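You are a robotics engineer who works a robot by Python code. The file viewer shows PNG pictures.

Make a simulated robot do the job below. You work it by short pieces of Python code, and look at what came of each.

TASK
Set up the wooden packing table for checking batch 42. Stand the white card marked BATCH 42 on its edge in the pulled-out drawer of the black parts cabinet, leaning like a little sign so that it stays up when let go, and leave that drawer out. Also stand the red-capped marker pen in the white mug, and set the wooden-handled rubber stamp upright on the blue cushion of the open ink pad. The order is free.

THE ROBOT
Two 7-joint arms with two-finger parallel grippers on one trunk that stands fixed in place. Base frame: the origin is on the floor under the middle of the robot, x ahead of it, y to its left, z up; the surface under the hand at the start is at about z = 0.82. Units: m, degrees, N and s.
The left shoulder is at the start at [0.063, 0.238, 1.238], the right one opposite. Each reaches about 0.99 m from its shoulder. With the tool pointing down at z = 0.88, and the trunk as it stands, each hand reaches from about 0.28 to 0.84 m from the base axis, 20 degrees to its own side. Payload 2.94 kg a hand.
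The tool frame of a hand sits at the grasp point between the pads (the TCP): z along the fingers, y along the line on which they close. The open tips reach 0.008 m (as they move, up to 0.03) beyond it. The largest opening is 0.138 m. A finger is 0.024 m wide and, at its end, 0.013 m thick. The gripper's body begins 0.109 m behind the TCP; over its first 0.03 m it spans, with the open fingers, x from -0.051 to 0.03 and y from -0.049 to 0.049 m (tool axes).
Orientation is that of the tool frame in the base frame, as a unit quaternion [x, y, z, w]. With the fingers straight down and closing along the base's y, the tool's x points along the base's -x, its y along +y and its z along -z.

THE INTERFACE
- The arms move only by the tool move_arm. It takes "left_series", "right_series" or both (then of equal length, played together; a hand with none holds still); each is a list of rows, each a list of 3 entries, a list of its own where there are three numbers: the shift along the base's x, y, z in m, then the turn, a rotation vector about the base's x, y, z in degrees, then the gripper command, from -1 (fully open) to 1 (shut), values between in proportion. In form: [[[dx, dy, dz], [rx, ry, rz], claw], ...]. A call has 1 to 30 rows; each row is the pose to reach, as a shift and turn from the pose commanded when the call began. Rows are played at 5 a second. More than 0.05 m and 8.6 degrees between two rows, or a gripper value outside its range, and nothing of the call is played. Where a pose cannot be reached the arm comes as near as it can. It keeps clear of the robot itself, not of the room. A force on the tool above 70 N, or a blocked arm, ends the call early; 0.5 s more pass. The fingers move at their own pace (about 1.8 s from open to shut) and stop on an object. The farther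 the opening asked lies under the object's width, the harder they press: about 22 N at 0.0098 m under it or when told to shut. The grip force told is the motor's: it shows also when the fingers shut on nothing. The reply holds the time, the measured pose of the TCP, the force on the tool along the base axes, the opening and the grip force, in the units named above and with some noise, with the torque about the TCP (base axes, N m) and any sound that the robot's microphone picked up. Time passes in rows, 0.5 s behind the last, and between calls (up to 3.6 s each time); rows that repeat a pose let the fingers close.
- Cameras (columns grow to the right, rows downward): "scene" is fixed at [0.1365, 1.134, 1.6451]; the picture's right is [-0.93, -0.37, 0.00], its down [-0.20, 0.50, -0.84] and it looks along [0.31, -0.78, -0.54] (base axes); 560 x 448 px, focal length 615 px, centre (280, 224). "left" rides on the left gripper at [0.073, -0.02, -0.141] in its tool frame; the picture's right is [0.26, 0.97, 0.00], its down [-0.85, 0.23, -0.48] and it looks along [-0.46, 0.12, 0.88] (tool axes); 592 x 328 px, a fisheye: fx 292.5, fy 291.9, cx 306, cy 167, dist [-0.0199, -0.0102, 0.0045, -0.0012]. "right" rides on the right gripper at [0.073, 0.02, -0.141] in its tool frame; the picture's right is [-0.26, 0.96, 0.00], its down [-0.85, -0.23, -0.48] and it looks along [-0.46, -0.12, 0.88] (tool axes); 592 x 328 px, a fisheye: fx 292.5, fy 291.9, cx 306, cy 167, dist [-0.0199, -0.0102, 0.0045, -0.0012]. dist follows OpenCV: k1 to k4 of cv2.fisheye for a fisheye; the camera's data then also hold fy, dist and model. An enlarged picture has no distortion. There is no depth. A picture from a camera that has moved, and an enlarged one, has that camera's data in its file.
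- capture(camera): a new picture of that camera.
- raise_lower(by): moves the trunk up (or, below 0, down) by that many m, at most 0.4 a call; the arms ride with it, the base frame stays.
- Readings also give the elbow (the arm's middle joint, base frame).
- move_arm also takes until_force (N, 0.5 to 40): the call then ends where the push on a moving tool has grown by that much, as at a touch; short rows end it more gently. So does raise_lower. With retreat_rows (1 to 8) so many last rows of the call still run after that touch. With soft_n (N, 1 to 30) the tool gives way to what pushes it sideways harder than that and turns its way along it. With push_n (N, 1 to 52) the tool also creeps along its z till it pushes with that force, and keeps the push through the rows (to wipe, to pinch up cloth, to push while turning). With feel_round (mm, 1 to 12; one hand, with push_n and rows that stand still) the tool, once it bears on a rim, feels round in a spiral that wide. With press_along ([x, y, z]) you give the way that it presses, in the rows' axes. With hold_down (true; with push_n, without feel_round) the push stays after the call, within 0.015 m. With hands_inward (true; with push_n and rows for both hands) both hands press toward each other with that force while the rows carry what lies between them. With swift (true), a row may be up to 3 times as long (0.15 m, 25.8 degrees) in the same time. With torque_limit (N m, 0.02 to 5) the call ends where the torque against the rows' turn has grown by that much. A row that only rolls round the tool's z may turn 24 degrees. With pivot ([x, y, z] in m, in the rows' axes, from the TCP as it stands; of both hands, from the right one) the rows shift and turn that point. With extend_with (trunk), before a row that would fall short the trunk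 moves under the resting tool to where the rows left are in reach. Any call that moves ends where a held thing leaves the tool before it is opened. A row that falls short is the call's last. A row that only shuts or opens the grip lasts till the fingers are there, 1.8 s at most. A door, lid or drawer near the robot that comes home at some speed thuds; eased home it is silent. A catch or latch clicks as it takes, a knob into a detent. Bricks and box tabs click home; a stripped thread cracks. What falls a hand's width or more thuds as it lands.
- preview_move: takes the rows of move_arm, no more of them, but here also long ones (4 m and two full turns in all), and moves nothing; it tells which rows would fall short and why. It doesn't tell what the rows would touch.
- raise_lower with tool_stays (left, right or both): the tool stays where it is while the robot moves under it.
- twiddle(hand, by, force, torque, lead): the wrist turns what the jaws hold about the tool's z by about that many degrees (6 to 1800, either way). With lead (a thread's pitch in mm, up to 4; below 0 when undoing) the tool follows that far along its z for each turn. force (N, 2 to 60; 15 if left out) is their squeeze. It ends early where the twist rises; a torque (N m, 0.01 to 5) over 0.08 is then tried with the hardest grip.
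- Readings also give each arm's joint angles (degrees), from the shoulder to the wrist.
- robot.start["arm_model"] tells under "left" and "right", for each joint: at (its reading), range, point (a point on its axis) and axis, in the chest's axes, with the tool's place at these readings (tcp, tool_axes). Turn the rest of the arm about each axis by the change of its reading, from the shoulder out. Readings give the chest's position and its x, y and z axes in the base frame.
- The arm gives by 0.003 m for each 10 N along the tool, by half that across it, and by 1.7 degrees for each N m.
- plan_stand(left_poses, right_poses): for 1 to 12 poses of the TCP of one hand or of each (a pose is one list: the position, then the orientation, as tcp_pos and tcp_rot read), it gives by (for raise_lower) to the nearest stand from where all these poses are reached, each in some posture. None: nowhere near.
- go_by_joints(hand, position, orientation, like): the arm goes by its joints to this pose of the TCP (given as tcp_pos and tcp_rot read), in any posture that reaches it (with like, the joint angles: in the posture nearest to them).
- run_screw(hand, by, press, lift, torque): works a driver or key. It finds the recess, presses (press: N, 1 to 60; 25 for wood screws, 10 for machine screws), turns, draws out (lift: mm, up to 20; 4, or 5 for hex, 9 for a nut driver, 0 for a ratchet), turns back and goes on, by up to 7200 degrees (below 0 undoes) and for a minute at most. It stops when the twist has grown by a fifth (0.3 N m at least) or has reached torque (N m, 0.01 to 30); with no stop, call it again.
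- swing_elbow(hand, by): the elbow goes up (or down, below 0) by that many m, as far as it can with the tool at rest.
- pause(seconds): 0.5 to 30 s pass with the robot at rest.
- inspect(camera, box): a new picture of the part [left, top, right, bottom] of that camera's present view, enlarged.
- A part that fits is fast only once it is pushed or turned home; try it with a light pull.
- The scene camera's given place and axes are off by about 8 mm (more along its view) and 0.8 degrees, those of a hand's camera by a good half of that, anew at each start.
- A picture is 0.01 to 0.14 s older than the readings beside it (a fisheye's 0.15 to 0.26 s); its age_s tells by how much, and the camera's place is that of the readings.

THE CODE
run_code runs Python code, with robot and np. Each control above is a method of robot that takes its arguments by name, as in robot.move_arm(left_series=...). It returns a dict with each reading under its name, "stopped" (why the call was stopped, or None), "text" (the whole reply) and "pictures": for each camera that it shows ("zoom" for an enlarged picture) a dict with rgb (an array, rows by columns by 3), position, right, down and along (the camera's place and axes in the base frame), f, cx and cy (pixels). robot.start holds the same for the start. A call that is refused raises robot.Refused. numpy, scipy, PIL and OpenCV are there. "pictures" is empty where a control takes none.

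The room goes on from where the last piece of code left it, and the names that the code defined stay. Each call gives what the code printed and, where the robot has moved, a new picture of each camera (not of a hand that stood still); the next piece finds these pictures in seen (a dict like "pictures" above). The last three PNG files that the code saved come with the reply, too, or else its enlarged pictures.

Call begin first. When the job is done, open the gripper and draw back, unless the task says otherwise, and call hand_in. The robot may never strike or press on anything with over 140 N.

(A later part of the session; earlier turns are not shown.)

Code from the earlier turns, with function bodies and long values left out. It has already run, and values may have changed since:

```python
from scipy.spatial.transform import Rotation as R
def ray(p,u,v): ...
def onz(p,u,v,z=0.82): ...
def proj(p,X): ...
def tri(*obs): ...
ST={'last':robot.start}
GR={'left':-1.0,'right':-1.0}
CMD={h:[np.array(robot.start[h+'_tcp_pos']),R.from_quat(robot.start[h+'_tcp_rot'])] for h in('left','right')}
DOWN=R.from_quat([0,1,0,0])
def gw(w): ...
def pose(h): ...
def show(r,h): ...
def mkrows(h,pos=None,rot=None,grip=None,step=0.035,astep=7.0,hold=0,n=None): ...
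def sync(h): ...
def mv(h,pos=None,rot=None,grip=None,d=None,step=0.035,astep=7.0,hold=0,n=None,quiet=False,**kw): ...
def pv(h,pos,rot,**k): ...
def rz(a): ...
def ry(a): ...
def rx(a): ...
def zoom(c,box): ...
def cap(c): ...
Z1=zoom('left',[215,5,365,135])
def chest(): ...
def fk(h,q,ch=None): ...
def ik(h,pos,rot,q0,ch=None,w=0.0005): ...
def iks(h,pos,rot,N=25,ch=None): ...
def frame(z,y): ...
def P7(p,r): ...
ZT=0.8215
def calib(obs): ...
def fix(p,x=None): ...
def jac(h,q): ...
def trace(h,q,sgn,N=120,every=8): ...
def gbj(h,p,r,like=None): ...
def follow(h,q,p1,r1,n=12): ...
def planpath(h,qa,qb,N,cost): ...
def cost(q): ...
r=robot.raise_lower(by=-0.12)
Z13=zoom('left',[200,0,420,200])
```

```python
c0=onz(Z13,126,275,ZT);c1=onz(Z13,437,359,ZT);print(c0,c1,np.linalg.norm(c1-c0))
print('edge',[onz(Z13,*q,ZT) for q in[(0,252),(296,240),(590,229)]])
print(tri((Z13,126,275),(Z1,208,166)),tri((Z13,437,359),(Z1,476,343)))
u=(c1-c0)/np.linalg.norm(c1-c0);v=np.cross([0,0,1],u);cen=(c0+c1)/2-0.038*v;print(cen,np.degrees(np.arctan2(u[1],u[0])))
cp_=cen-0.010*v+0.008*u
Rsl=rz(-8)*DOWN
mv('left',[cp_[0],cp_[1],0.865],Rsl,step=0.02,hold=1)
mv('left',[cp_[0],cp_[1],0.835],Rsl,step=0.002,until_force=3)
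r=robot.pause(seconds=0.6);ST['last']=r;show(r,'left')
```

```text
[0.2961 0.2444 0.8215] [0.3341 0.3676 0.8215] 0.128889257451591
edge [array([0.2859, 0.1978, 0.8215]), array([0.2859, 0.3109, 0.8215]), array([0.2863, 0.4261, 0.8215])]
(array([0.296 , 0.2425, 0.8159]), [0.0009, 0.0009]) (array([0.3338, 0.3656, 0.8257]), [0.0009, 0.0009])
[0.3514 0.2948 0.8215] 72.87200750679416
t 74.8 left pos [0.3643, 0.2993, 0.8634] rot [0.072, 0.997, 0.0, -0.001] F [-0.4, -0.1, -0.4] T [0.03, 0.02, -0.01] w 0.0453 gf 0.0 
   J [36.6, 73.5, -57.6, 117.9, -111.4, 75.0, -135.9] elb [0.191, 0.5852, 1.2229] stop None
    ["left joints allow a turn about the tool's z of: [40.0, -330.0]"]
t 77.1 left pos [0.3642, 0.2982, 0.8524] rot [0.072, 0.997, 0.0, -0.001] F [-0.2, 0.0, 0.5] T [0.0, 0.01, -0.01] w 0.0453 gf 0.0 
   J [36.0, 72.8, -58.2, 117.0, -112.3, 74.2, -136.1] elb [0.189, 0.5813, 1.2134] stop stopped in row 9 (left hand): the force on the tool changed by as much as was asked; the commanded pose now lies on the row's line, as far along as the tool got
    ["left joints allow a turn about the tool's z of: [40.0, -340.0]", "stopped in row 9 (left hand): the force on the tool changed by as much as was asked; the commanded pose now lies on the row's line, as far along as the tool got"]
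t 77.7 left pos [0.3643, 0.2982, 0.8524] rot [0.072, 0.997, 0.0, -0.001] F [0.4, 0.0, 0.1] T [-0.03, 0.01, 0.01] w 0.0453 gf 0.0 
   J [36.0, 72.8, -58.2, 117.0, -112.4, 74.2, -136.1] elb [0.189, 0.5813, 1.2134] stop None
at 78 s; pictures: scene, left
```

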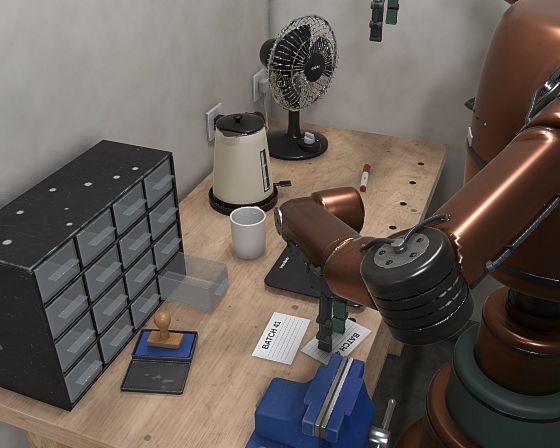

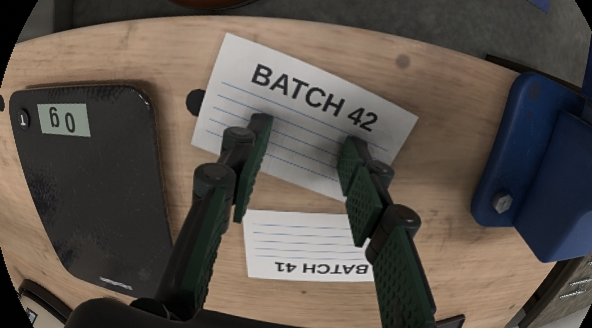

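```python
def rowsTo(h,pos,rot,n,pre=0,hold=0):
    rows,_,_,g=mkrows(h,pos,rot,None,n=n,hold=hold)
    return [[[0,0,0],[0,0,0],g]]*pre+rows
p0,r0=CMD['left'];print(p0)
# wanted card pose
cen1=np.array([0.310,0.312,ZT]);dth=-22
rel=p0-cen;tgt=cen1+rz(dth).apply(rel);tgt[2]=p0[2];print(tgt)
half=(p0+tgt)/2
r=robot.move_arm(left_series=rowsTo('left',half,rz(dth/2)*r0,10,pre=5,hold=1),push_n=4);ST['last']=r;show(r,'left');sync('left')
```

```text
[0.3642 0.2982 0.8524]
[0.3231 0.3104 0.8524]
t 81.5 left pos [0.3443, 0.306, 0.8521] rot [0.168, 0.986, -0.001, 0.002] F [1.2, -0.2, 3.4] T [0.04, -0.02, -0.01] w 0.0453 gf 0.3 
   J [35.0, 75.7, -59.5, 120.0, -112.9, 71.8, -145.8] elb [0.1755, 0.587, 1.2295] stop None
    ["left joints allow a turn about the tool's z of: [30.0, -350.0]"]
at 82 s; pictures: scene, left
```

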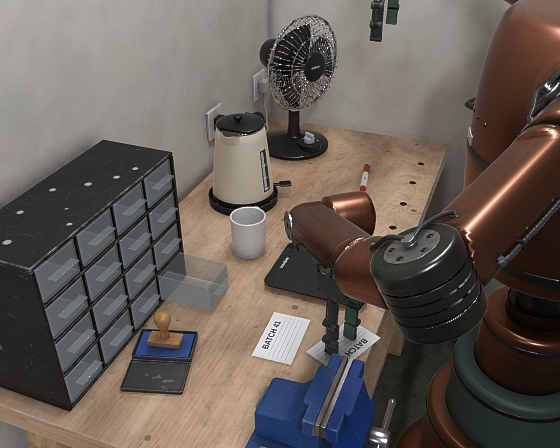

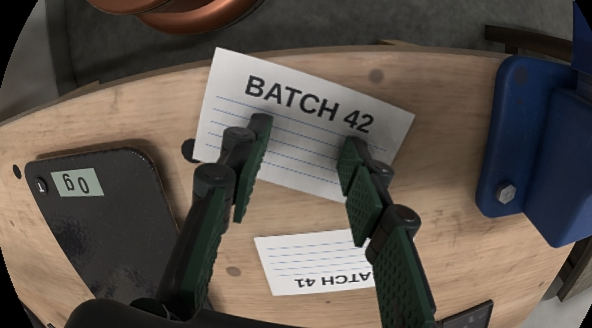

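```python
def cardpose(p,a,b,z=None):
    z=ZT if z is None else z
    c0=onz(p,*a,z);c1=onz(p,*b,z);u=(c1-c0)/np.linalg.norm(c1-c0);v=np.cross([0,0,1],u);cen=(c0+c1)/2-0.038*v
    ang=np.degrees(np.arctan2(u[1],u[0]));print('c0',c0,'c1',c1,'len',np.linalg.norm(c1-c0),'cen',cen,'ang',ang);return cen,ang
cen,ang=cardpose(seen['left'],(216.5,47),(414.5,115))
p0,r0=CMD['left']
dth=-11
tgt=cen1+rz(dth).apply(p0-cen);tgt[2]=p0[2];print(tgt)
r=robot.move_arm(left_series=rowsTo('left',tgt,rz(dth)*r0,14,pre=3,hold=1),push_n=5);ST['last']=r;show(r,'left');sync('left')
```

```text
c0 [0.2758 0.2562 0.8215] c1 [0.327  0.3752 0.8215] len 0.1295931214203391 cen [0.3363 0.3007 0.8215] ang 66.73741679716579
[0.3188 0.3157 0.8521]
t 85.7 left pos [0.3179, 0.315, 0.8523] rot [0.26, 0.965, -0.002, 0.0] F [0.8, -1.5, 2.8] T [0.03, -0.09, -0.06] w 0.0453 gf 0.4 
   J [33.7, 79.2, -61.1, 123.6, -113.8, 69.2, -155.4] elb [0.1624, 0.5983, 1.2447] stop None
    ["left joints allow a turn about the tool's z of: [20.0, -360.0]"]
at 86 s; pictures: scene, left
```

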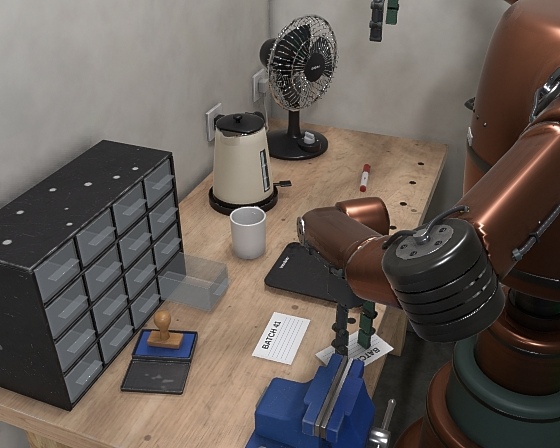

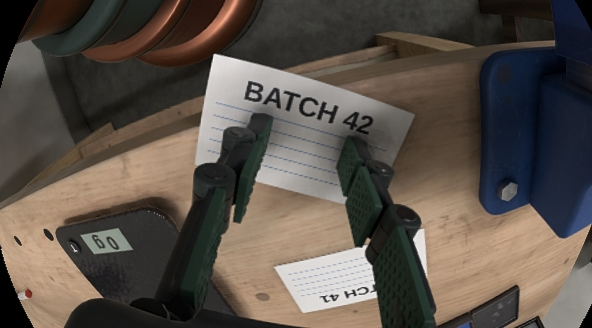

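```python
L9=seen['left']
Z14=zoom('left',[170,20,440,220])
cen,ang=cardpose(L9,(213.5,54),(414.5,115))
```

```text
c0 [0.2453 0.2769 0.8215] c1 [0.3154 0.388  0.8215] len 0.13138670930670213 cen [0.3125 0.3121 0.8215] ang 57.73875063754597
at 86 s; pictures: 112_zoom.png
```

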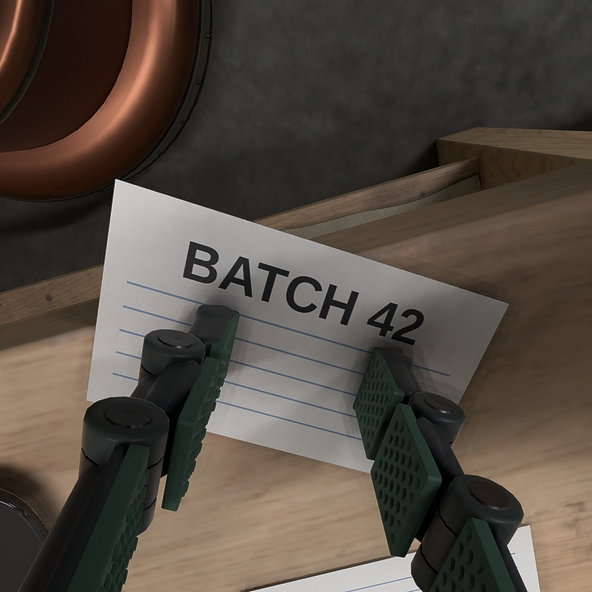

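```python
mv('left',d=[0,0,0.012],step=0.004,quiet=True)
mv('left',[0.335,0.32,0.96],rz(-15)*ry(8)*DOWN,step=0.02,hold=1)
Z15=zoom('left',[180,0,420,200])
RP=rz(3)*frame([1,0,0],[0,0,-1])
print('rel turn',(RP*CMD['left'][1].inv()).as_rotvec(degrees=True))
q=ST['last']['left_joint angles']
WP=[([0.30,0.32,1.02],rz(0)*ry(-30)*DOWN),([0.26,0.31,1.0],R.from_rotvec([np.radians(-30),0,0])*ry(-55)*DOWN),([0.21,0.30,0.92],rx(-70)*ry(-82)*DOWN),([0.19,0.285,0.83],RP)]
print((rx(-90)*ry(-90)*DOWN).as_matrix().round(2),(rx(90)*ry(-90)*DOWN).as_matrix().round(2))
for p,r_ in WP:
    q,e=follow('left',q,p,r_);T,rr,pts=fk('left',q);print(np.round(q),round(e,4),'el',pts[3],'wr',pts[5],'cam',T+rr.apply([0.073,-0.02,-0.141]))
```

```text
t 88.4 left pos [0.3332, 0.3194, 0.9596] rot [0.133, 0.989, 0.012, -0.068] F [0.3, 0.4, 0.4] T [0.0, -0.01, 0.03] w 0.0453 gf 0.0 
   J [43.7, 81.9, -55.2, 123.2, -95.7, 85.0, -144.3] elb [0.1854, 0.5968, 1.283] stop None
    ["left joints allow a turn about the tool's z of: [20.0, -320.0]"]
rel turn [-75.8515 -70.7327  87.9544]
[[-0.  0.  1.]
 [-1.  0. -0.]
 [-0. -1.  0.]] [[-0.  0.  1.]
 [ 1.  0.  0.]
 [-0.  1.  0.]]
[ -64.  107.   48.  142. -112.   49. -120.] 0.3498 el [0.0434 0.6057 1.4141] wr [0.2163 0.3507 1.2527] cam [0.1946 0.322  1.1189]
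[ -64.   50.   15.  142. -111.   13. -170.] 0.0841 el [-0.255   0.4963  1.2275] wr [0.057  0.3828 1.1242] cam [0.1099 0.3021 1.0247]
[ -51.   55.  -28.  116. -127.  -51. -136.] 0.0 el [-0.2113  0.5171  1.1772] wr [-0.0445  0.3336  0.9323] cam [0.0602 0.2437 0.9208]
[ -44.   40.  -37.   98. -129.  -63. -118.] 0.0 el [-0.2161  0.4488  1.0904] wr [-0.0667  0.2715  0.8301] cam [0.053  0.2047 0.85  ]
at 88 s; pictures: scene, left, 115_zoom.png
```

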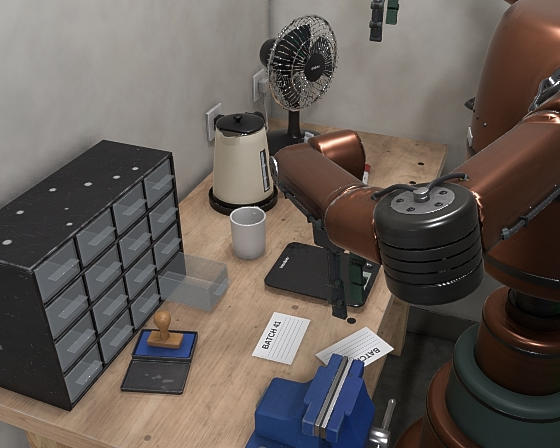

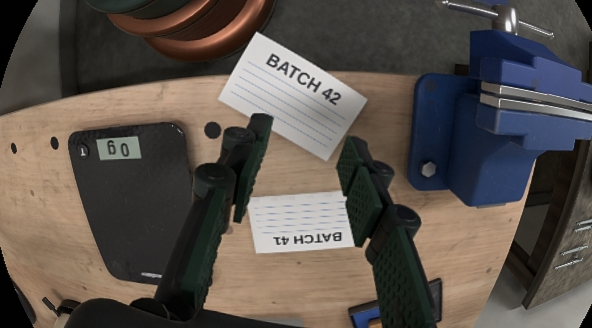

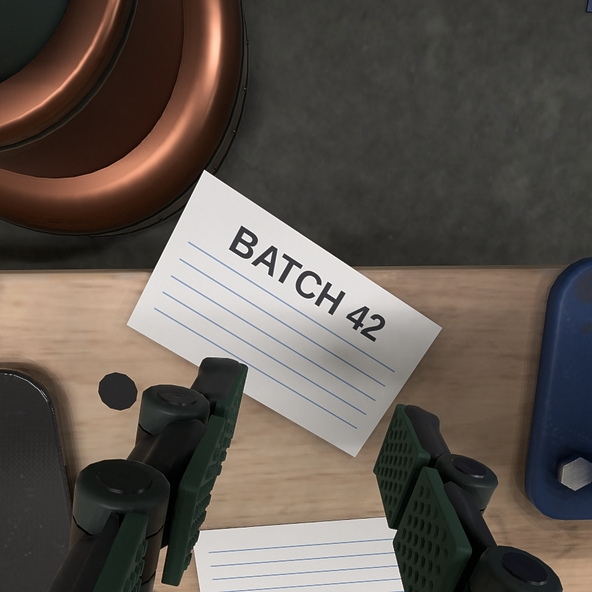

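```python
cs=[onz(Z15,*q,0.822) for q in[(204,170),(442,328),(354,457),(127,324)]];print(np.array(cs),[np.linalg.norm(cs[i]-cs[(i+1)%4]) for i in range(4)])
print('edge',[onz(Z15,*q,ZT) for q in[(0,270),(140,270),(380,267),(560,267)]])
qa=np.array(ST['last']['left_joint angles'])
qb,e=ik('left',np.array([0.19,0.30,0.86]),RP,[-25,58,-55,105,-110,-72,-125]);print(qb,e)
for t in np.linspace(0,1,9):
    q=qa+(qb-qa)*t;T,rr,pts=fk('left',q);print(round(t,2),T,'z',rr.apply([0,0,1]).round(2),'y',rr.apply([0,1,0]).round(2),'el',pts[3],'wr',pts[5])
```

```text
[[0.2473 0.2776 0.822 ]
 [0.3161 0.3877 0.822 ]
 [0.3819 0.3462 0.822 ]
 [0.3128 0.2367 0.822 ]] [np.float64(0.12985716909216774), np.float64(0.07781916516558278), np.float64(0.12945306492212455), np.float64(0.07720803625000483)]
edge [array([0.2883, 0.1821, 0.8215]), array([0.2886, 0.2453, 0.8215]), array([0.2879, 0.3565, 0.8215]), array([0.2884, 0.4422, 0.8215])]
[ -32.4499   53.7974  -57.7595  102.4285 -111.9272  -77.5312 -128.36  ] 7.695967613033993e-07
0.0 [0.3336 0.3194 0.9594] z [-0.13  0.04 -0.99] y [0.26 0.96 0.  ] el [0.1849 0.5954 1.2841] wr [0.3681 0.3088 1.2139]
0.12 [0.3431 0.2562 0.8971] z [-0.04 -0.24 -0.97] y [ 0.15  0.96 -0.24] el [0.1702 0.5959 1.2426] wr [0.354  0.3173 1.1466]
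0.25 [0.3502 0.2038 0.8548] z [ 0.09 -0.47 -0.88] y [ 0.02  0.88 -0.47] el [0.1458 0.5947 1.2028] wr [0.3261 0.324  1.0807]
0.38 [0.355  0.1698 0.8293] z [ 0.27 -0.62 -0.74] y [-0.1   0.75 -0.66] el [0.1124 0.5912 1.1668] wr [0.2849 0.3283 1.0192]
0.5 [0.3544 0.1588 0.8167] z [ 0.48 -0.66 -0.58] y [-0.18  0.57 -0.8 ] el [0.0708 0.5848 1.1367] wr [0.2313 0.3292 0.9646]
0.62 [0.343  0.1715 0.8136] z [ 0.68 -0.6  -0.41] y [-0.22  0.37 -0.9 ] el [0.0226 0.5751 1.1142] wr [0.167  0.326  0.9195]
0.75 [0.3146 0.2044 0.8189] z [ 0.86 -0.44 -0.26] y [-0.19  0.19 -0.96] el [-0.0304  0.5615  1.1007] wr [0.0941 0.3182 0.886 ]
0.88 [0.2643 0.2505 0.8334] z [ 0.97 -0.21 -0.13] y [-0.12  0.06 -0.99] el [-0.0862  0.544   1.0973] wr [0.0152 0.3051 0.8658]
1.0 [0.19 0.3  0.86] z [ 1.    0.05 -0.  ] y [-0. -0. -1.] el [-0.1422  0.5223  1.1043] wr [-0.0667  0.2865  0.8601]
at 88 s; pictures: none, as the robot has not moved
```

```python
def pathrows(h,wps,grip=None,step=0.03,astep=7,hold=0):
    p0,r0=CMD[h];g=GR[h] if grip is None else grip;rows=[];pa,ra=p0,r0
    for pb,rb in wps:
        pb=np.array(pb,float);dr=(rb*ra.inv()).as_rotvec(degrees=True)
        n=int(max(1,np.ceil(np.linalg.norm(pb-pa)/step),np.ceil(np.linalg.norm(dr)/astep)))
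        for i in range(1,n+1):
            p=pa+(pb-pa)*i/n;r=R.from_rotvec(dr*i/n,degrees=True)*ra
            rows.append([list(map(float,p-p0)),list(map(float,(r*r0.inv()).as_rotvec(degrees=True))),float(g)])
        pa,ra=pb,rb
    return rows+[rows[-1]]*hold,pa,ra,g
def ppv(h,wps,**k):
    rows,_,_,_=pathrows(h,wps,**k);print(len(rows),'rows');t=robot.preview_move(**{h+'_series':rows})['text'];print(t);return t
def pgo(h,wps,grip=None,step=0.03,astep=7,hold=0,**kw):
    rows,p1,r1,g=pathrows(h,wps,grip,step,astep,hold)
    r=robot.move_arm(**{h+'_series':rows},**kw);ST['last']=r;GR[h]=g
    if r['stopped'] or np.linalg.norm(pose(h)[0]-p1)>0.006: sync(h)
    else: CMD[h]=[p1,r1]
    show(r,h);return r
ori=lambda t:fk('left',qa+(qb-qa)*t)[1]
W=[([0.34,0.25,0.96],ori(.25)),([0.34,0.22,0.95],ori(.5)),([0.29,0.25,0.93],ori(.75)),([0.20,0.30,0.90],RP)]
ppv('left',W)
q=qa
for p,r_ in W:
    q,e=follow('left',q,p,r_);T,rr,pts=fk('left',q);print(np.round(q),round(e,4),'el',pts[3],'wr',pts[5],'cam',T+rr.apply([0.073,-0.02,-0.141]))
```

```text
23 rows
left hand would fall short: row 16, 17, 18, 19, 20, 21, 22, 23 (row 16: joint 7 at its end (1 is at the shoulder); short by 0.003 m and 2.0 degrees; another posture of the arm reaches the last pose; with extend_with the robot looks for a place from which the rows are in reach)
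[  24.   93.  -49.  126.  -81.   44. -149.] 0.0 el [0.1068 0.6179 1.3108] wr [0.3159 0.3703 1.1859] cam [0.2537 0.2964 1.0865]
[ -16.   85.  -32.  129.  -64.    7. -170.] 0.0 el [0.0053 0.6204 1.2507] wr [0.2169 0.3905 1.0979] cam [0.2134 0.2665 1.0362]
[ -50.   20.    3.  129.  -90.   31. -170.] 0.2544 el [-0.2608  0.3451  1.0719] wr [0.0839 0.3552 1.0306] cam [0.1522 0.2378 1.003 ]
[ -52.   43.  -28.  112. -130.  -55. -119.] 0.0 el [-0.2479  0.4551  1.138 ] wr [-0.0567  0.2865  0.9001] cam [0.063  0.2197 0.92  ]
at 88 s; pictures: scene
```

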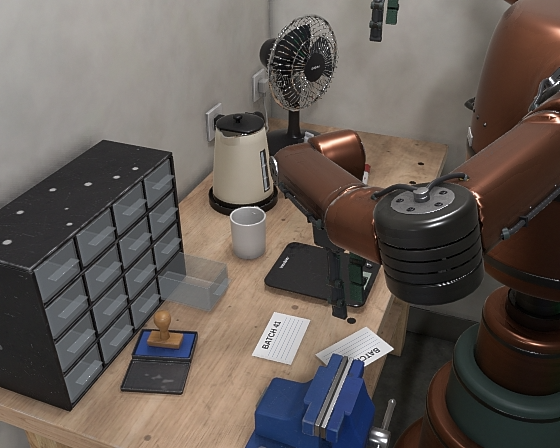

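```python
r=robot.raise_lower(by=0.18);ST['last']=r;sync('left');sync('right');show(r,'left')
tp=np.array([0.21,0.31,1.05])
q,e=ik('left',tp,RP,qb);print(q,e)
res=gbj('left',tp,RP,q)
```

```text
t 91.1 left pos [0.3349, 0.321, 1.1368] rot [0.133, 0.989, 0.011, -0.069] F [1.3, 0.3, 0.3] T [-0.02, 0.01, -0.05] w 0.0453 gf 0.1 
   J [38.6, 78.6, -50.0, 120.9, -97.4, 88.4, -145.8] elb [0.1759, 0.5924, 1.444] stop None
[ -31.6722   55.7771  -56.6175  104.6515 -108.9522  -74.9485 -129.087 ] 5.694279805651507e-07
t 95.6 left pos [0.2108, 0.3099, 1.049] rot [0.514, -0.485, 0.489, -0.512] F [0.4, 0.3, -0.3] T [0.03, -0.04, -0.05] w 0.0453 gf 0.0 
   J [-33.1, 55.3, -54.7, 104.9, -110.0, -73.7, -128.5] elb [-0.1428, 0.5289, 1.2891] stop None
at 96 s; pictures: scene, right, left
```

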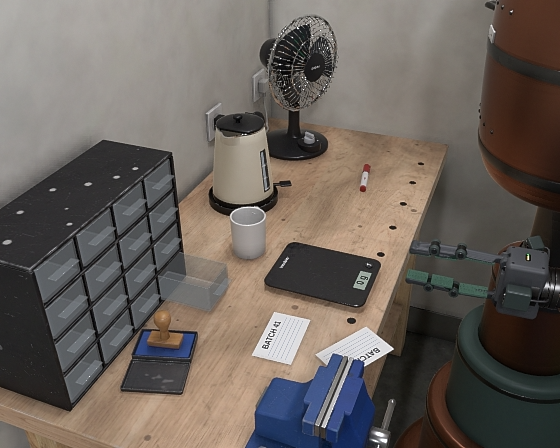

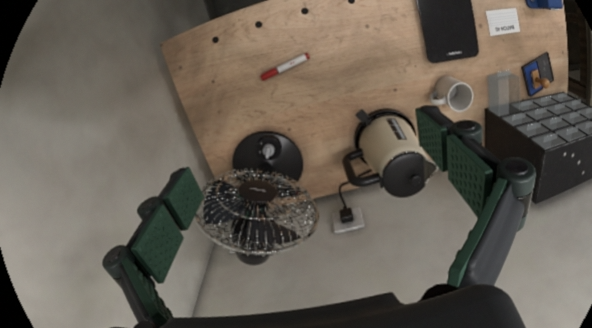

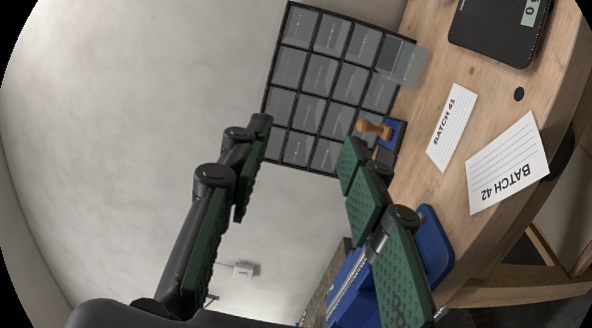

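```python
Z16=zoom('left',[340,10,450,120])
Z16b=zoom('left',[440,90,580,230])
mv('left',[0.195,0.295,1.04],RP,quiet=True)
r=robot.raise_lower(by=-0.13);ST['last']=r;sync('left');sync('right');show(r,'left')
pv('left',[0.195,0.280,0.824],RP)
mv('left',[0.195,0.280,0.824],RP,step=0.02,hold=2,grip=gw(0.03))
Z17=zoom('left',[230,40,390,200])
Z17s=zoom('scene',[300,300,480,430])
```

```text
t 98.4 left pos [0.1954, 0.2948, 0.912] rot [0.514, -0.484, 0.488, -0.513] F [-0.1, -0.3, 0.9] T [-0.01, -0.01, 0.0] w 0.0453 gf 0.1 
   J [-42.6, 46.3, -41.4, 103.3, -121.9, -65.0, -123.1] elb [-0.2032, 0.4822, 1.1561] stop None
every row is in reach
t 99.9 left pos [0.1956, 0.2795, 0.8217] rot [-0.513, 0.487, -0.486, 0.514] F [0.1, 0.9, -0.2] T [0.0, -0.03, 0.0] w 0.0306 gf 0.1 
   J [-35.2, 37.3, -44.0, 84.7, -126.7, -68.7, -116.3] elb [-0.181, 0.4428, 1.0983] stop None
    ["left joints allow a turn about the tool's z of: [80.0, -290.0]"]
at 100 s; pictures: scene, right, left, 123_zoom.png, 128_zoom.png, 129_zoom.png
```

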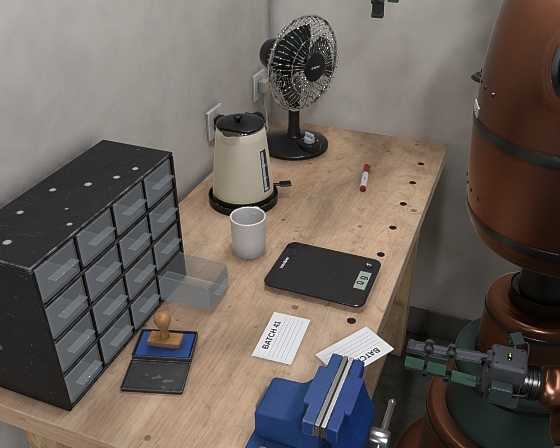

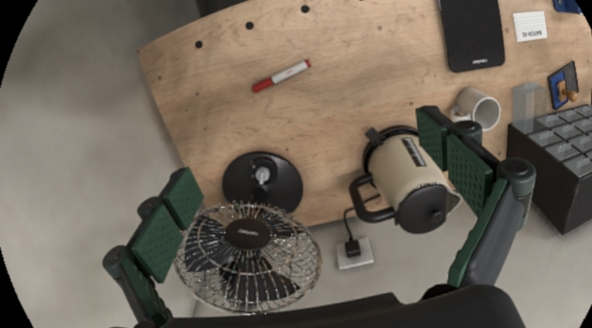

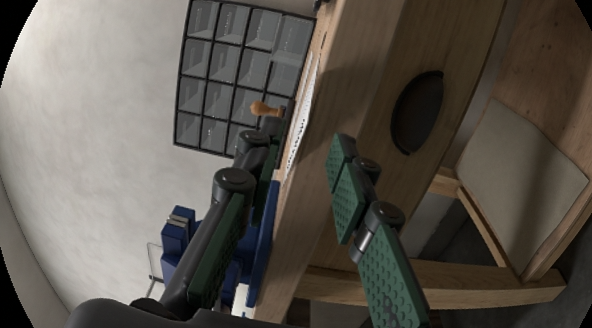

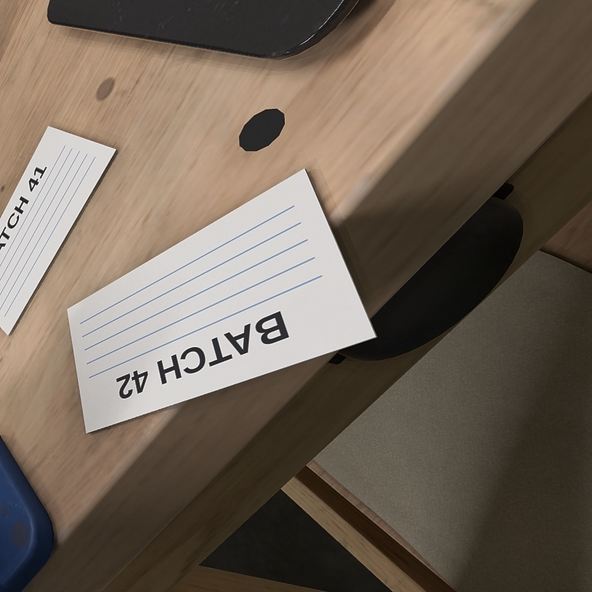

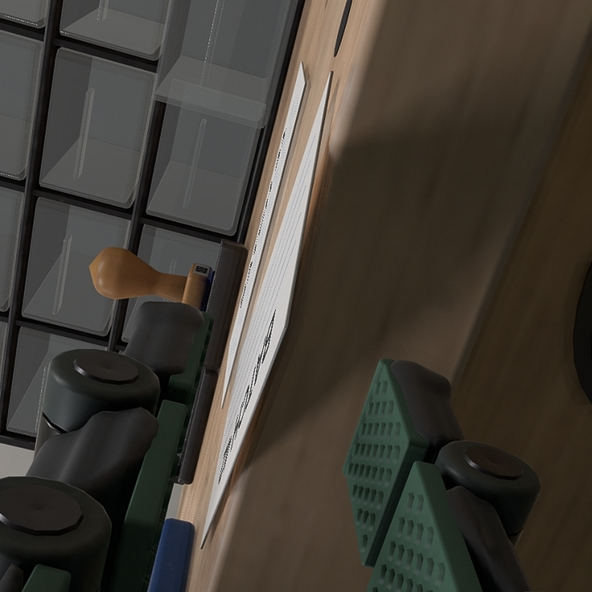

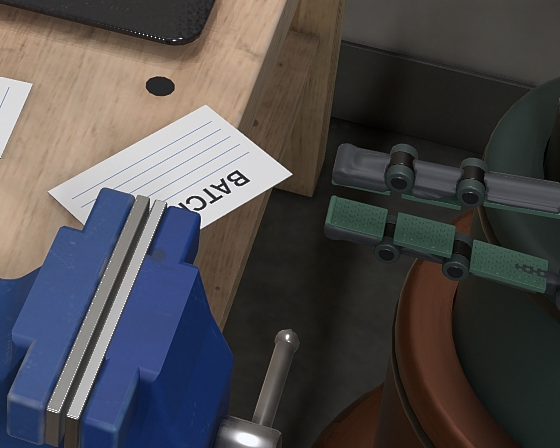

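```python
print('c0',tri((Z17,288,328),(Z15,204,170),(Z16b,376,337)),tri((Z17,288,328),(fix(Z17s),292,174)))
print('c3',tri((Z17,331,72),(Z15,127,324),(Z16b,305,169)))
print('c1',tri((Z17,203,548),(Z15,442,328),(Z16b,86,432)))
p,rr=pose('left')
# fingertip corners in tool frame, assuming tool x=+0.012
def intool(pic,u,v,axis,val,p,rr):
    o,d=ray(pic,u,v);o=rr.inv().apply(o-p);d=rr.inv().apply(d);return o+d*(val-o[axis])/d[axis]
for q in[(212,312),(382,359)]: print(intool(Z17,*q,0,0.011,p,rr),intool(Z17,*q,2,0.029,p,rr))
o,d=ray(Z17,288,328);print(o+d*(0.2465-o[0])/d[0])
```

```text
c0 (array([0.2466, 0.2773, 0.8217]), [0.0007, 0.0007, 0.001]) (array([0.2456, 0.2769, 0.8227]), [0.0003, 0.0003])
c3 (array([0.312 , 0.2367, 0.8223]), [0.0007, 0.0008, 0.0011])
c1 (array([0.3156, 0.3871, 0.8212]), [0.0009, 0.001, 0.0016])
[ 0.011  -0.0171  0.0306] [ 0.0116 -0.0171  0.029 ]
[0.011  0.0158 0.0286] [0.0109 0.0159 0.029 ]
[0.2465 0.2776 0.8223]
at 100 s; pictures: none, as the robot has not moved
```

```python
sync('left')
mv('left',[0.235,0.280,0.8228],RP,step=0.01,grip=gw(0.018),hold=1)
mv('left',[0.2555,0.2805,0.8228],RP,step=0.004,hold=2,until_force=3)
Z18=zoom('left',[240,50,390,200])
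Z18s=zoom('scene',[320,300,440,400])
```

```text
t 101.2 left pos [0.2341, 0.2809, 0.8228] rot [0.512, -0.489, 0.487, -0.511] F [0.4, -0.3, 0.9] T [0.0, 0.01, 0.0] w 0.0184 gf 0.2 
   J [-32.4, 37.3, -42.8, 86.2, -124.7, -64.5, -117.7] elb [-0.162, 0.4432, 1.088] stop None
    ["left joints allow a turn about the tool's z of: [80.0, -300.0]"]
t 103.0 left pos [0.2536, 0.2815, 0.8216] rot [-0.512, 0.488, -0.487, 0.513] F [-0.1, -0.4, 0.6] T [0.0, -0.02, 0.03] w 0.0184 gf 0.1 
   J [-30.9, 37.0, -42.1, 86.4, -123.7, -62.6, -118.3] elb [-0.1548, 0.4436, 1.0797] stop None
    ["left joints allow a turn about the tool's z of: [80.0, -300.0]"]
at 103 s; pictures: scene, left, 133_zoom.png, 134_zoom.png
```

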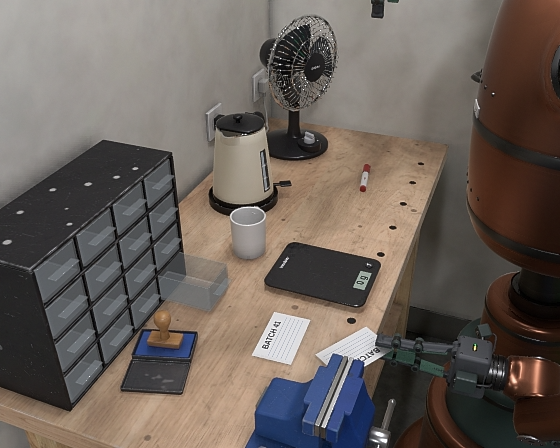

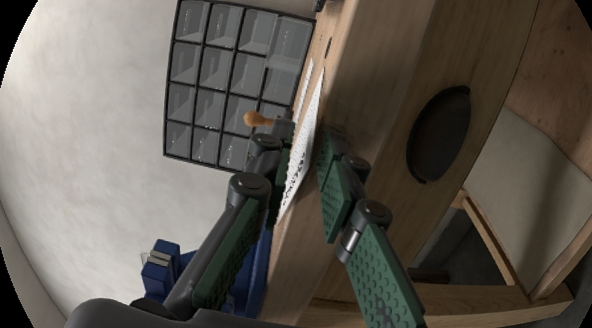

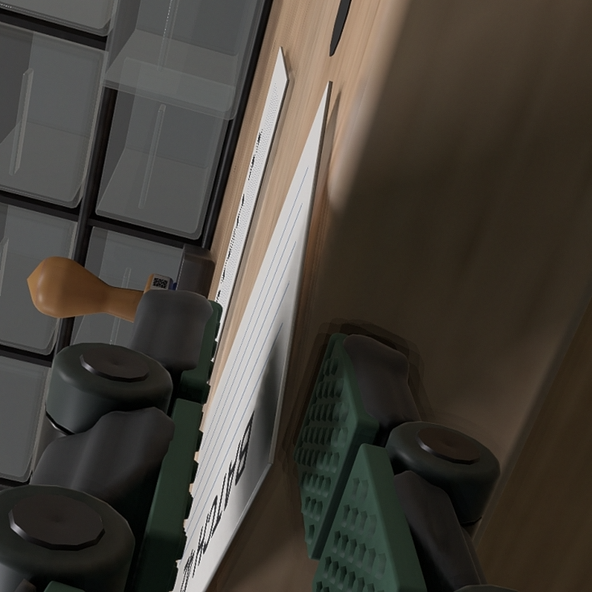

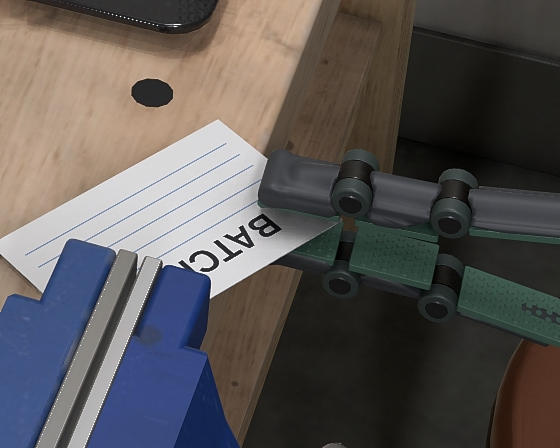

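```python
mv('left',d=[0.001,0,0.0007],grip=gw(0.008),hold=2)
mv('left',grip=1.0,hold=4)
Z19=zoom('left',[240,50,390,200])
PG,RG=pose('left')
mv('left',d=[0,0,0.04],step=0.008,hold=1)
Z20=zoom('left',[240,50,390,250])
Z20s=zoom('scene',[300,270,440,400])
```

```text
t 103.9 left pos [0.2552, 0.2817, 0.8234] rot [0.512, -0.489, 0.486, -0.512] F [-0.2, 0.0, 0.4] T [-0.01, 0.01, -0.03] w 0.0085 gf 0.1 
   J [-30.9, 37.1, -42.0, 86.6, -123.6, -62.4, -118.4] elb [-0.1548, 0.4436, 1.0797] stop None
    ["left joints allow a turn about the tool's z of: [80.0, -300.0]"]
t 105.5 left pos [0.2553, 0.2817, 0.8232] rot [0.512, -0.489, 0.486, -0.512] F [-0.1, 0.8, 0.4] T [-0.02, -0.01, -0.01] w 0.0024 gf 18.1 
   J [-30.8, 37.1, -42.0, 86.6, -123.6, -62.4, -118.4] elb [-0.1548, 0.4436, 1.0797] stop None
    ["left joints allow a turn about the tool's z of: [80.0, -300.0]"]
t 107.3 left pos [0.2545, 0.2809, 0.863] rot [-0.512, 0.489, -0.486, 0.512] F [-0.5, -0.1, -0.2] T [0.0, 0.0, 0.02] w 0.0024 gf 18.8 
   J [-34.1, 39.9, -40.7, 95.2, -121.4, -59.9, -122.6] elb [-0.1685, 0.4581, 1.1039] stop None
    ["left joints allow a turn about the tool's z of: [80.0, -300.0]"]
at 107 s; pictures: scene, left, 138_zoom.png, 140_zoom.png, 141_zoom.png
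```

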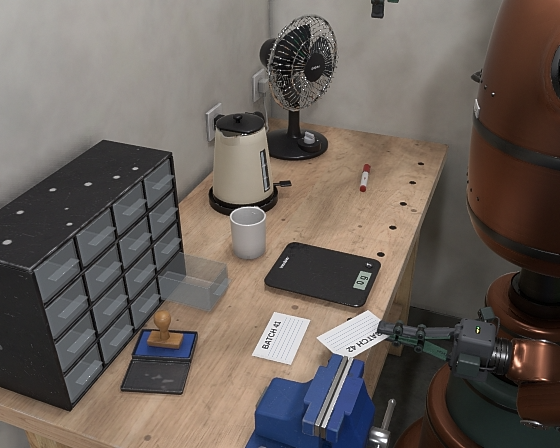

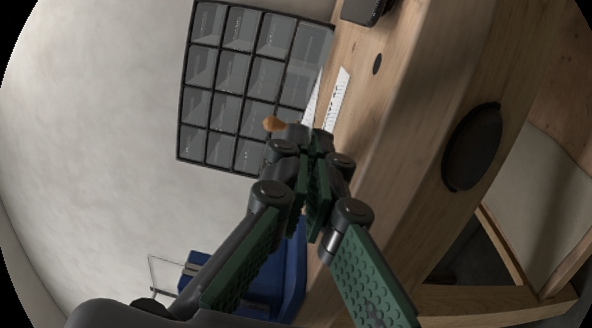

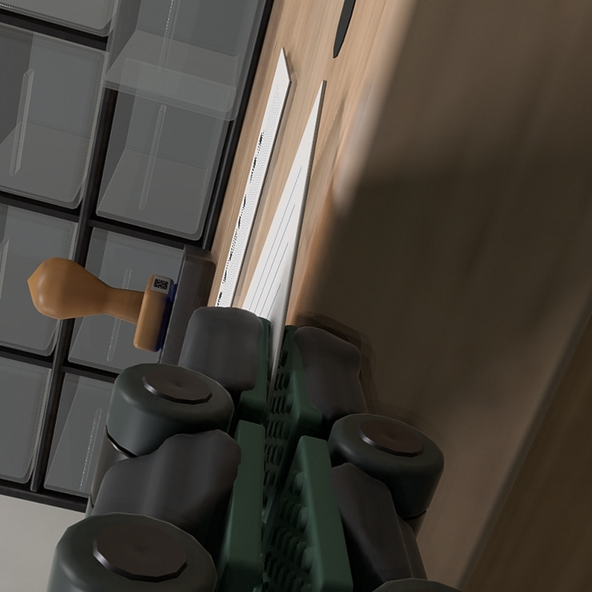

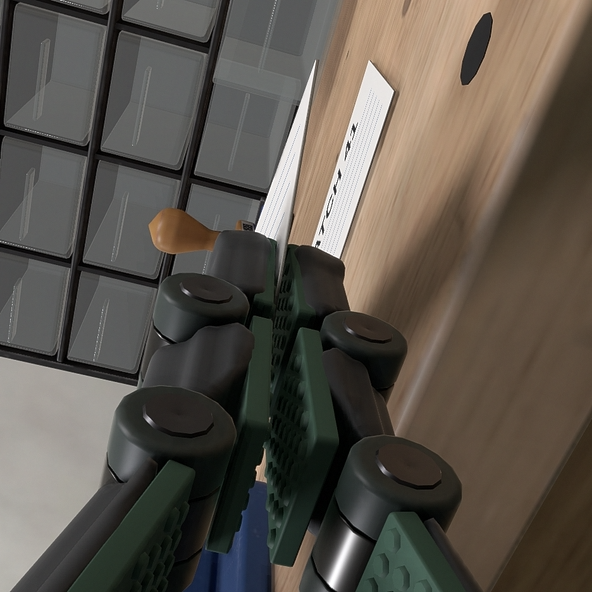

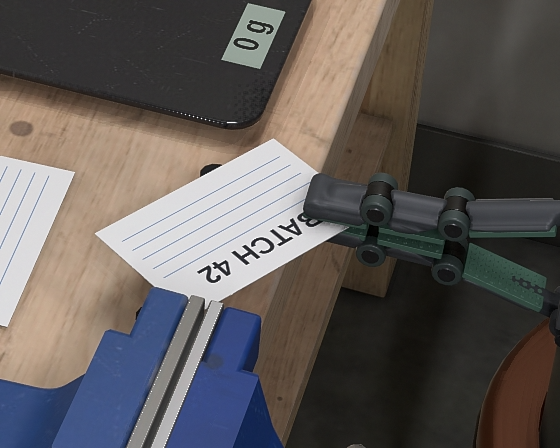

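```python
cw=np.array([[0.2465,0.2775],[0.3155,0.3872],[0.3812,0.3460],[0.3122,0.2367]])
CT=np.array([RG.inv().apply(np.r_[c,PG[2]]-PG) for c in cw]);print(CT)
def corners(p=None,r=None):
    if p is None: p,r=pose('left')
    return p+r.apply(CT)
print([proj(fix(Z20s),c).round() for c in corners()],'seen: c2 (95,234) c3 (275,139)')
ut=CT[1]-CT[0];ut/=np.linalg.norm(ut);nt=RG.inv().apply([0,0,1]);nt=np.array([0,-1.,0]);ut[1]=0
def placeR(lean=0,yaw=0):
    U=ry(lean).apply([0,0,-1]);N=ry(lean).apply([-1,0,0])
    A=np.c_[U,N,np.cross(U,N)];B=np.c_[ut,nt,np.cross(ut,nt)]
    return rz(yaw)*R.from_matrix(A@B.T)
Rq=placeR(6);print(Rq.as_matrix().round(3))
bm=(CT[1]+CT[2])/2
Pq=np.array([0.668,0.272,0.834])-Rq.apply(bm);print(Pq,corners(Pq,Rq))
print(robot.plan_stand(left_poses=[P7(Pq,Rq),P7(Pq+[-0.01,0,0.08],Rq)])['text'])
Rq2=placeR(6);print(robot.plan_stand(right_poses=[P7(Pq,Rq),P7(Pq+[-0.01,0,0.08],Rq)])['text'])
ch0=(np.array([0.0246,0,1.2047]),ry(4).as_matrix())
for h in('left','right'):
    print(h);o=iks(h,Pq,Rq,N=40,ch=ch0)
    for q in o: print('   ',np.round(q),fk(h,q,ch0)[2][4:6].round(3).tolist())
```

```text
[[ 0.0038  0.     -0.009 ]
 [-0.1024  0.0001  0.0653]
 [-0.0581 -0.0002  0.1289]
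 [ 0.0477 -0.0003  0.0546]]
[array([369., 218.]), array([186., 323.]), array([ 89., 237.]), array([269., 141.])] seen: c2 (95,234) c3 (275,139)
[[ 0.086  0.995 -0.06 ]
 [ 0.573  0.     0.819]
 [ 0.815 -0.105 -0.57 ]]
[0.6807 0.2384 0.9547] [[0.6816 0.2332 0.9629]
 [0.6682 0.2332 0.834 ]
 [0.6678 0.3108 0.834 ]
 [0.6812 0.3106 0.9625]]
by: -0.4
by: -0.4
left
[ 112.   11. -142.   65.  116.  -88.  -39.] elbow [0.4243 0.1498 1.3007]
[ 105.   16. -133.   41.  -78.   98.  121.] elbow [0.437  0.1888 1.2677]
[  94.   24. -103.   67.   79. -113.  -35.] elbow [0.443  0.2518 1.2224]
[  93.   22.  -93.   42. -117.  113.  119.] elbow [0.443  0.2375 1.2155]
[  66.  -14.   19.   41.  -70. -111.  -91.] elbow [0.3615 0.0973 1.0372]
[ 63. -14.  21.  66.  99. 113.  65.] elbow [0.3551 0.1059 1.0206]
[ 67. -21.  36.  66.  87. 104.  64.] elbow [0.3447 0.0662 1.0385]
[  71.  -21.   44.   41.  -93. -102.  -92.] elbow [0.3535 0.0633 1.0563]
[110. -21. 130.  58.  23.  74.  88.] elbow [0.3648 0.0116 1.2292]
[114. -15. 145.  54.   8.  74.  96.] elbow [0.3788 0.0331 1.2581]
    [  93.   22.  -93.   42. -117.  113.  119.] [[0.549, 0.197, 1.198], [0.696, 0.028, 1.101]]
    [ 105.   16. -133.   41.  -78.   98.  121.] [[0.544, 0.154, 1.244], [0.696, 0.028, 1.101]]
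    [ 63. -14.  21.  66.  99. 113.  65.] [[0.465, 0.084, 1.045], [0.696, 0.028, 1.101]]
    [ 67. -21.  36.  66.  87. 104.  64.] [[0.457, 0.053, 1.059], [0.696, 0.028, 1.101]]
    [  71.  -21.   44.   41.  -93. -102.  -92.] [[0.461, 0.027, 1.036], [0.696, 0.028, 1.101]]
    [  66.  -14.   19.   41.  -70. -111.  -91.] [[0.468, 0.057, 1.02], [0.696, 0.028, 1.101]]
    [110. -21. 130.  58.  23.  74.  88.] [[0.478, 0.009, 1.209], [0.696, 0.028, 1.101]]
    [  94.   24. -103.   67.   79. -113.  -35.] [[0.525, 0.182, 1.18], [0.696, 0.028, 1.101]]
    [ 112.   11. -142.   65.  116.  -88.  -39.] [[0.511, 0.102, 1.241], [0.696, 0.028, 1.101]]
    [114. -15. 145.  54.   8.  74.  96.] [[0.491, 0.025, 1.233], [0.696, 0.028, 1.101]]
right
[ 106.   10. -140.   54.   48.   46. -109.] elbow [ 0.4315 -0.1548  1.2575]
[ 106.    8. -120.   39. -162.  -49.   98.] elbow [ 0.4249 -0.1308  1.2586]
[  92.   15. -109.   44.    2.   46.  -87.] elbow [ 0.4389 -0.1981  1.1883]
[ 98.  14. -95.  48. 162. -44. 113.] elbow [ 0.4376 -0.1782  1.2308]
[ 83.  13. -82.  36. -33.  53. -75.] elbow [ 0.4305 -0.197   1.1371]
[ 84.  15. -66.  56. 120. -50. 132.] elbow [ 0.4358 -0.2123  1.1551]
[ 78.  10. -64.  33. -54.  58. -71.] elbow [ 0.4225 -0.1874  1.1121]
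[ 75.   6. -47.  31. -72.  63. -69.] elbow [ 0.4146 -0.1757  1.0945]
[ 70.   5. -35.  58.  85. -67. 138.] elbow [ 0.4066 -0.1822  1.0709]
[ 66.  -7. -10.  56.  61. -81. 133.] elbow [ 0.3762 -0.1226  1.0433]
[  70.   -4.   -5.   31. -115.   76.  -69.] elbow [ 0.3935 -0.1397  1.0655]
[ 71. -21.  22.  51.  32. -90. 121.] elbow [ 0.351  -0.0529  1.0643]
[  70.  -13.   27.   35. -146.   84.  -74.] elbow [ 0.3739 -0.1008  1.0565]
[107. -21. 129.  34. -49. -80.  91.] elbow [ 0.3684 -0.0171  1.2119]
    [ 75.   6. -47.  31. -72.  63. -69.] [[0.519, -0.137, 1.067], [0.696, 0.028, 1.101]]
    [ 83.  13. -82.  36. -33.  53. -75.] [[0.533, -0.153, 1.108], [0.696, 0.028, 1.101]]
    [ 84.  15. -66.  56. 120. -50. 132.] [[0.524, -0.138, 1.147], [0.696, 0.028, 1.101]]
    [  92.   15. -109.   44.    2.   46.  -87.] [[0.536, -0.149, 1.152], [0.696, 0.028, 1.101]]
    [107. -21. 129.  34. -49. -80.  91.] [[0.473, 0.03, 1.199], [0.696, 0.028, 1.101]]
    [ 106.    8. -120.   39. -162.  -49.   98.] [[0.524, -0.076, 1.24], [0.696, 0.028, 1.101]]
    [  70.   -4.   -5.   31. -115.   76.  -69.] [[0.499, -0.101, 1.039], [0.696, 0.028, 1.101]]
    [ 78.  10. -64.  33. -54.  58. -71.] [[0.527, -0.147, 1.085], [0.696, 0.028, 1.101]]
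    [  70.  -13.   27.   35. -146.   84.  -74.] [[0.48, -0.064, 1.034], [0.696, 0.028, 1.101]]
    [ 71. -21.  22.  51.  32. -90. 121.] [[0.456, -0.007, 1.073], [0.696, 0.028, 1.101]]
    [ 106.   10. -140.   54.   48.   46. -109.] [[0.524, -0.109, 1.206], [0.696, 0.028, 1.101]]
    [ 98.  14. -95.  48. 162. -44. 113.] [[0.531, -0.113, 1.212], [0.696, 0.028, 1.101]]
    [ 70.   5. -35.  58.  85. -67. 138.] [[0.499, -0.114, 1.079], [0.696, 0.028, 1.101]]
    [ 66.  -7. -10.  56.  61. -81. 133.] [[0.475, -0.066, 1.056], [0.696, 0.028, 1.101]]
at 107 s; pictures: scene
```

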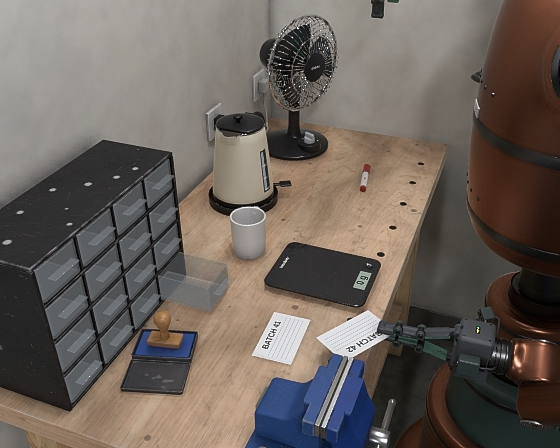

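```python
mv('left',[0.28,0.28,1.0],RP,step=0.025,quiet=True)
RHL=rz(-95)*frame([1,0,0],[0,0,-1]);PHL=np.array([0.40,0.15,1.12])
def rightgrip(cs,a=45,depth=0.011):
    u=cs[1]-cs[0];u/=np.linalg.norm(u);v=cs[0]-cs[3];v-=u*(u@v);v/=np.linalg.norm(v);n=np.cross(u,v)
    z=-u*np.cos(np.radians(a))+v*np.sin(np.radians(a))
    return cs[2]+depth*z,frame(z,-n)
PHR,RHR=rightgrip(corners(PHL,RHL));print(PHR,RHR.as_matrix().round(2))
print(ST['last']['left_joint angles'],ST['last']['right_joint angles'],chest()[0])
print('left');o=iks('left',PHL,RHL,N=30)
print('right');o=iks('right',PHR,RHR,N=30)
W=[([0.38,0.27,1.06],rz(-30)*RP),(PHL,RHL)]
ppv('left',W)
```

```text
[0.4456 0.0275 1.1202] [[ 1.   -0.   -0.09]
 [ 0.09 -0.    1.  ]
 [-0.   -1.   -0.  ]]
[-42.8, 46.0, -33.3, 121.0, -111.1, -49.8, -138.2] [71.9, 72.6, -37.7, 104.6, -78.5, 115.1, -129.1] [ 0.006  -0.0004  1.3524]
left
[  89.   71. -145.  115.   38.   67.  101.] elbow [0.2856 0.5278 1.4263]
[  67.   78.  -97.  105. -162.  -60.  -42.] elbow [0.2379 0.5673 1.3719]
[ 51.  79. -95. 111.  13.  57. 126.] elbow [0.1981 0.5865 1.3269]
[ 27.  74. -63. 107.  -5.  57. 144.] elbow [0.1522 0.5901 1.2526]
[  6.  50.  -7. 115. 137. -70.  16.] elbow [0.0878 0.5309 1.1119]
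[   5.   27.   -0.   97.  -62.   90. -170.] elbow [0.0884 0.4191 1.0231]
[  4.  22.  13. 117. 118. -94.  33.] elbow [0.081  0.3971 1.0114]
[  11.    5.   22.   96.  -81.  113. -162.] elbow [0.1208 0.2923 0.9907]
[   9.    4.   27.  118.  109. -113.   41.] elbow [0.1104 0.2883 0.9878]
right
[ 102.   36. -145.   94. -109.  -73.  108.] elbow [ 0.4068 -0.3231  1.4496]
[  88.   52. -129.  115.   60.   52.  -85.] elbow [ 0.3683 -0.4377  1.3938]
[  86.   52. -114.   98. -135.  -52.  122.] elbow [ 0.371  -0.434   1.3856]
[  64.   58. -101.  112.   32.   38.  -64.] elbow [ 0.3149 -0.4984  1.2956]
[ 42.  53. -72. 105.  -6.  37. -31.] elbow [ 0.2591 -0.5035  1.1907]
[ 28.  43. -50.  98. -36.  46.  -8.] elbow [ 0.2163 -0.4708  1.1113]
[  16.   23.  -16.  115.  107.  -67. -147.] elbow [ 0.1586 -0.3831  1.0258]
[ 15.  14. -13.  93. -76.  77.  14.] elbow [ 0.1549 -0.326   1.0066]
[  13.    4.   -2.  116.   94.  -87. -143.] elbow [ 0.1356 -0.2723  0.9928]
[  16.  -19.   17.  116.   79. -113. -145.] elbow [ 0.1405 -0.1274  1.0146]
[  18.  -19.   23.   94. -109.  113.   13.] elbow [ 0.1512 -0.1305  1.0171]
15 rows
every row is in reach
at 109 s; pictures: scene, left
```

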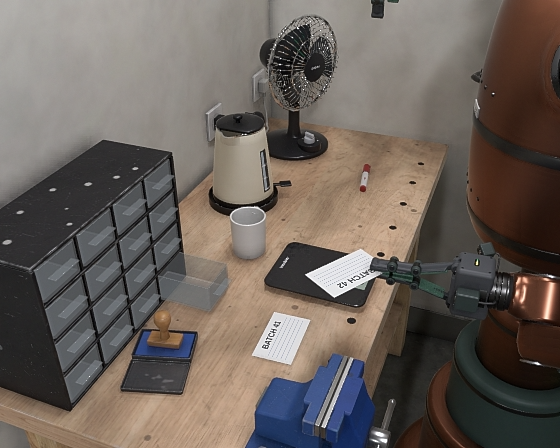

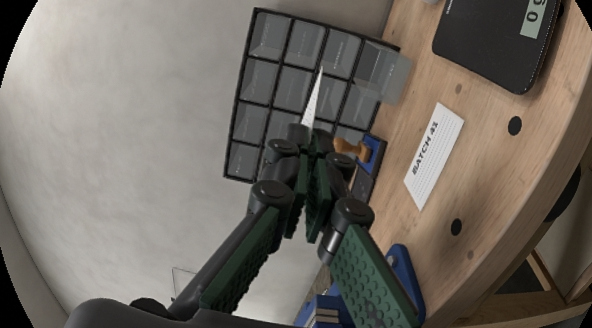

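```python
PHL=np.array([0.40,0.15,1.17])
W=[([0.36,0.27,1.10],rz(-15)*RP),([0.41,0.23,1.17],rz(-50)*RP),(PHL,RHL)]
t=ppv('left',W)
if 'every row' in t:
    pgo('left',W,hold=1)
    print(fk('left',ST['last']['left_joint angles'])[2])
PHR,RHR=rightgrip(corners());zr=RHR.apply([0,0,1])
WR=[([0.45,-0.12,1.19],rz(-45)*ry(-45)*DOWN)]
print((RHR*CMD['right'][1].inv()).as_rotvec(degrees=True))
ppv('right',[(PHR-0.12*zr,RHR)])
```

```text
17 rows
every row is in reach
t 113.4 left pos [0.4004, 0.1504, 1.1704] rot [0.035, 0.709, -0.704, -0.032] F [1.1, -0.6, 0.3] T [-0.01, -0.01, 0.0] w 0.0024 gf 18.8 
   J [66.2, 82.7, -89.4, 109.7, -164.9, -58.6, -34.3] elb [0.2149, 0.5784, 1.3937] stop None
    ["left joints allow a turn about the tool's z of: [130.0, -230.0]"]
[[0.0241 0.1742 1.3595]
 [0.0442 0.2443 1.3717]
 [0.087  0.3475 1.3834]
 [0.213  0.5791 1.3957]
 [0.3055 0.5389 1.3403]
 [0.4225 0.4057 1.1727]
 [0.4173 0.3509 1.1724]]
[  -4.8088  125.469  -124.4457]
26 rows
every row is in reach
at 113 s; pictures: scene, left
```

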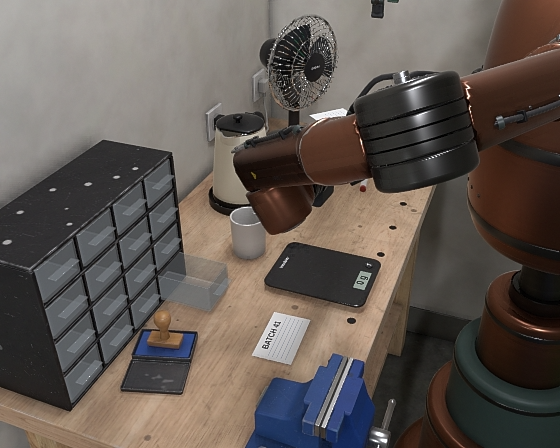

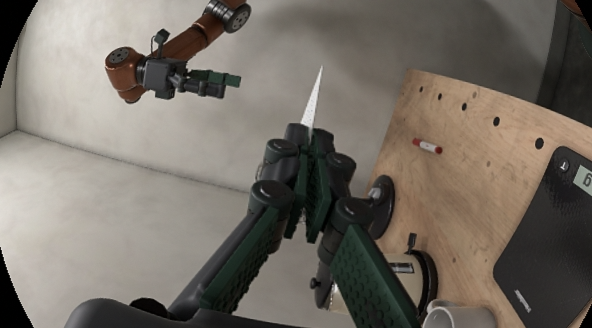

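```python
R1=cap('right')
Zf=zoom('right',[150,130,340,300])
Zk=zoom('right',[330,70,520,250])
Zfs=zoom('scene',[200,0,360,225])
```

```text
at 113 s; pictures: 154_zoom.png, 155_zoom.png, 156_zoom.png
```

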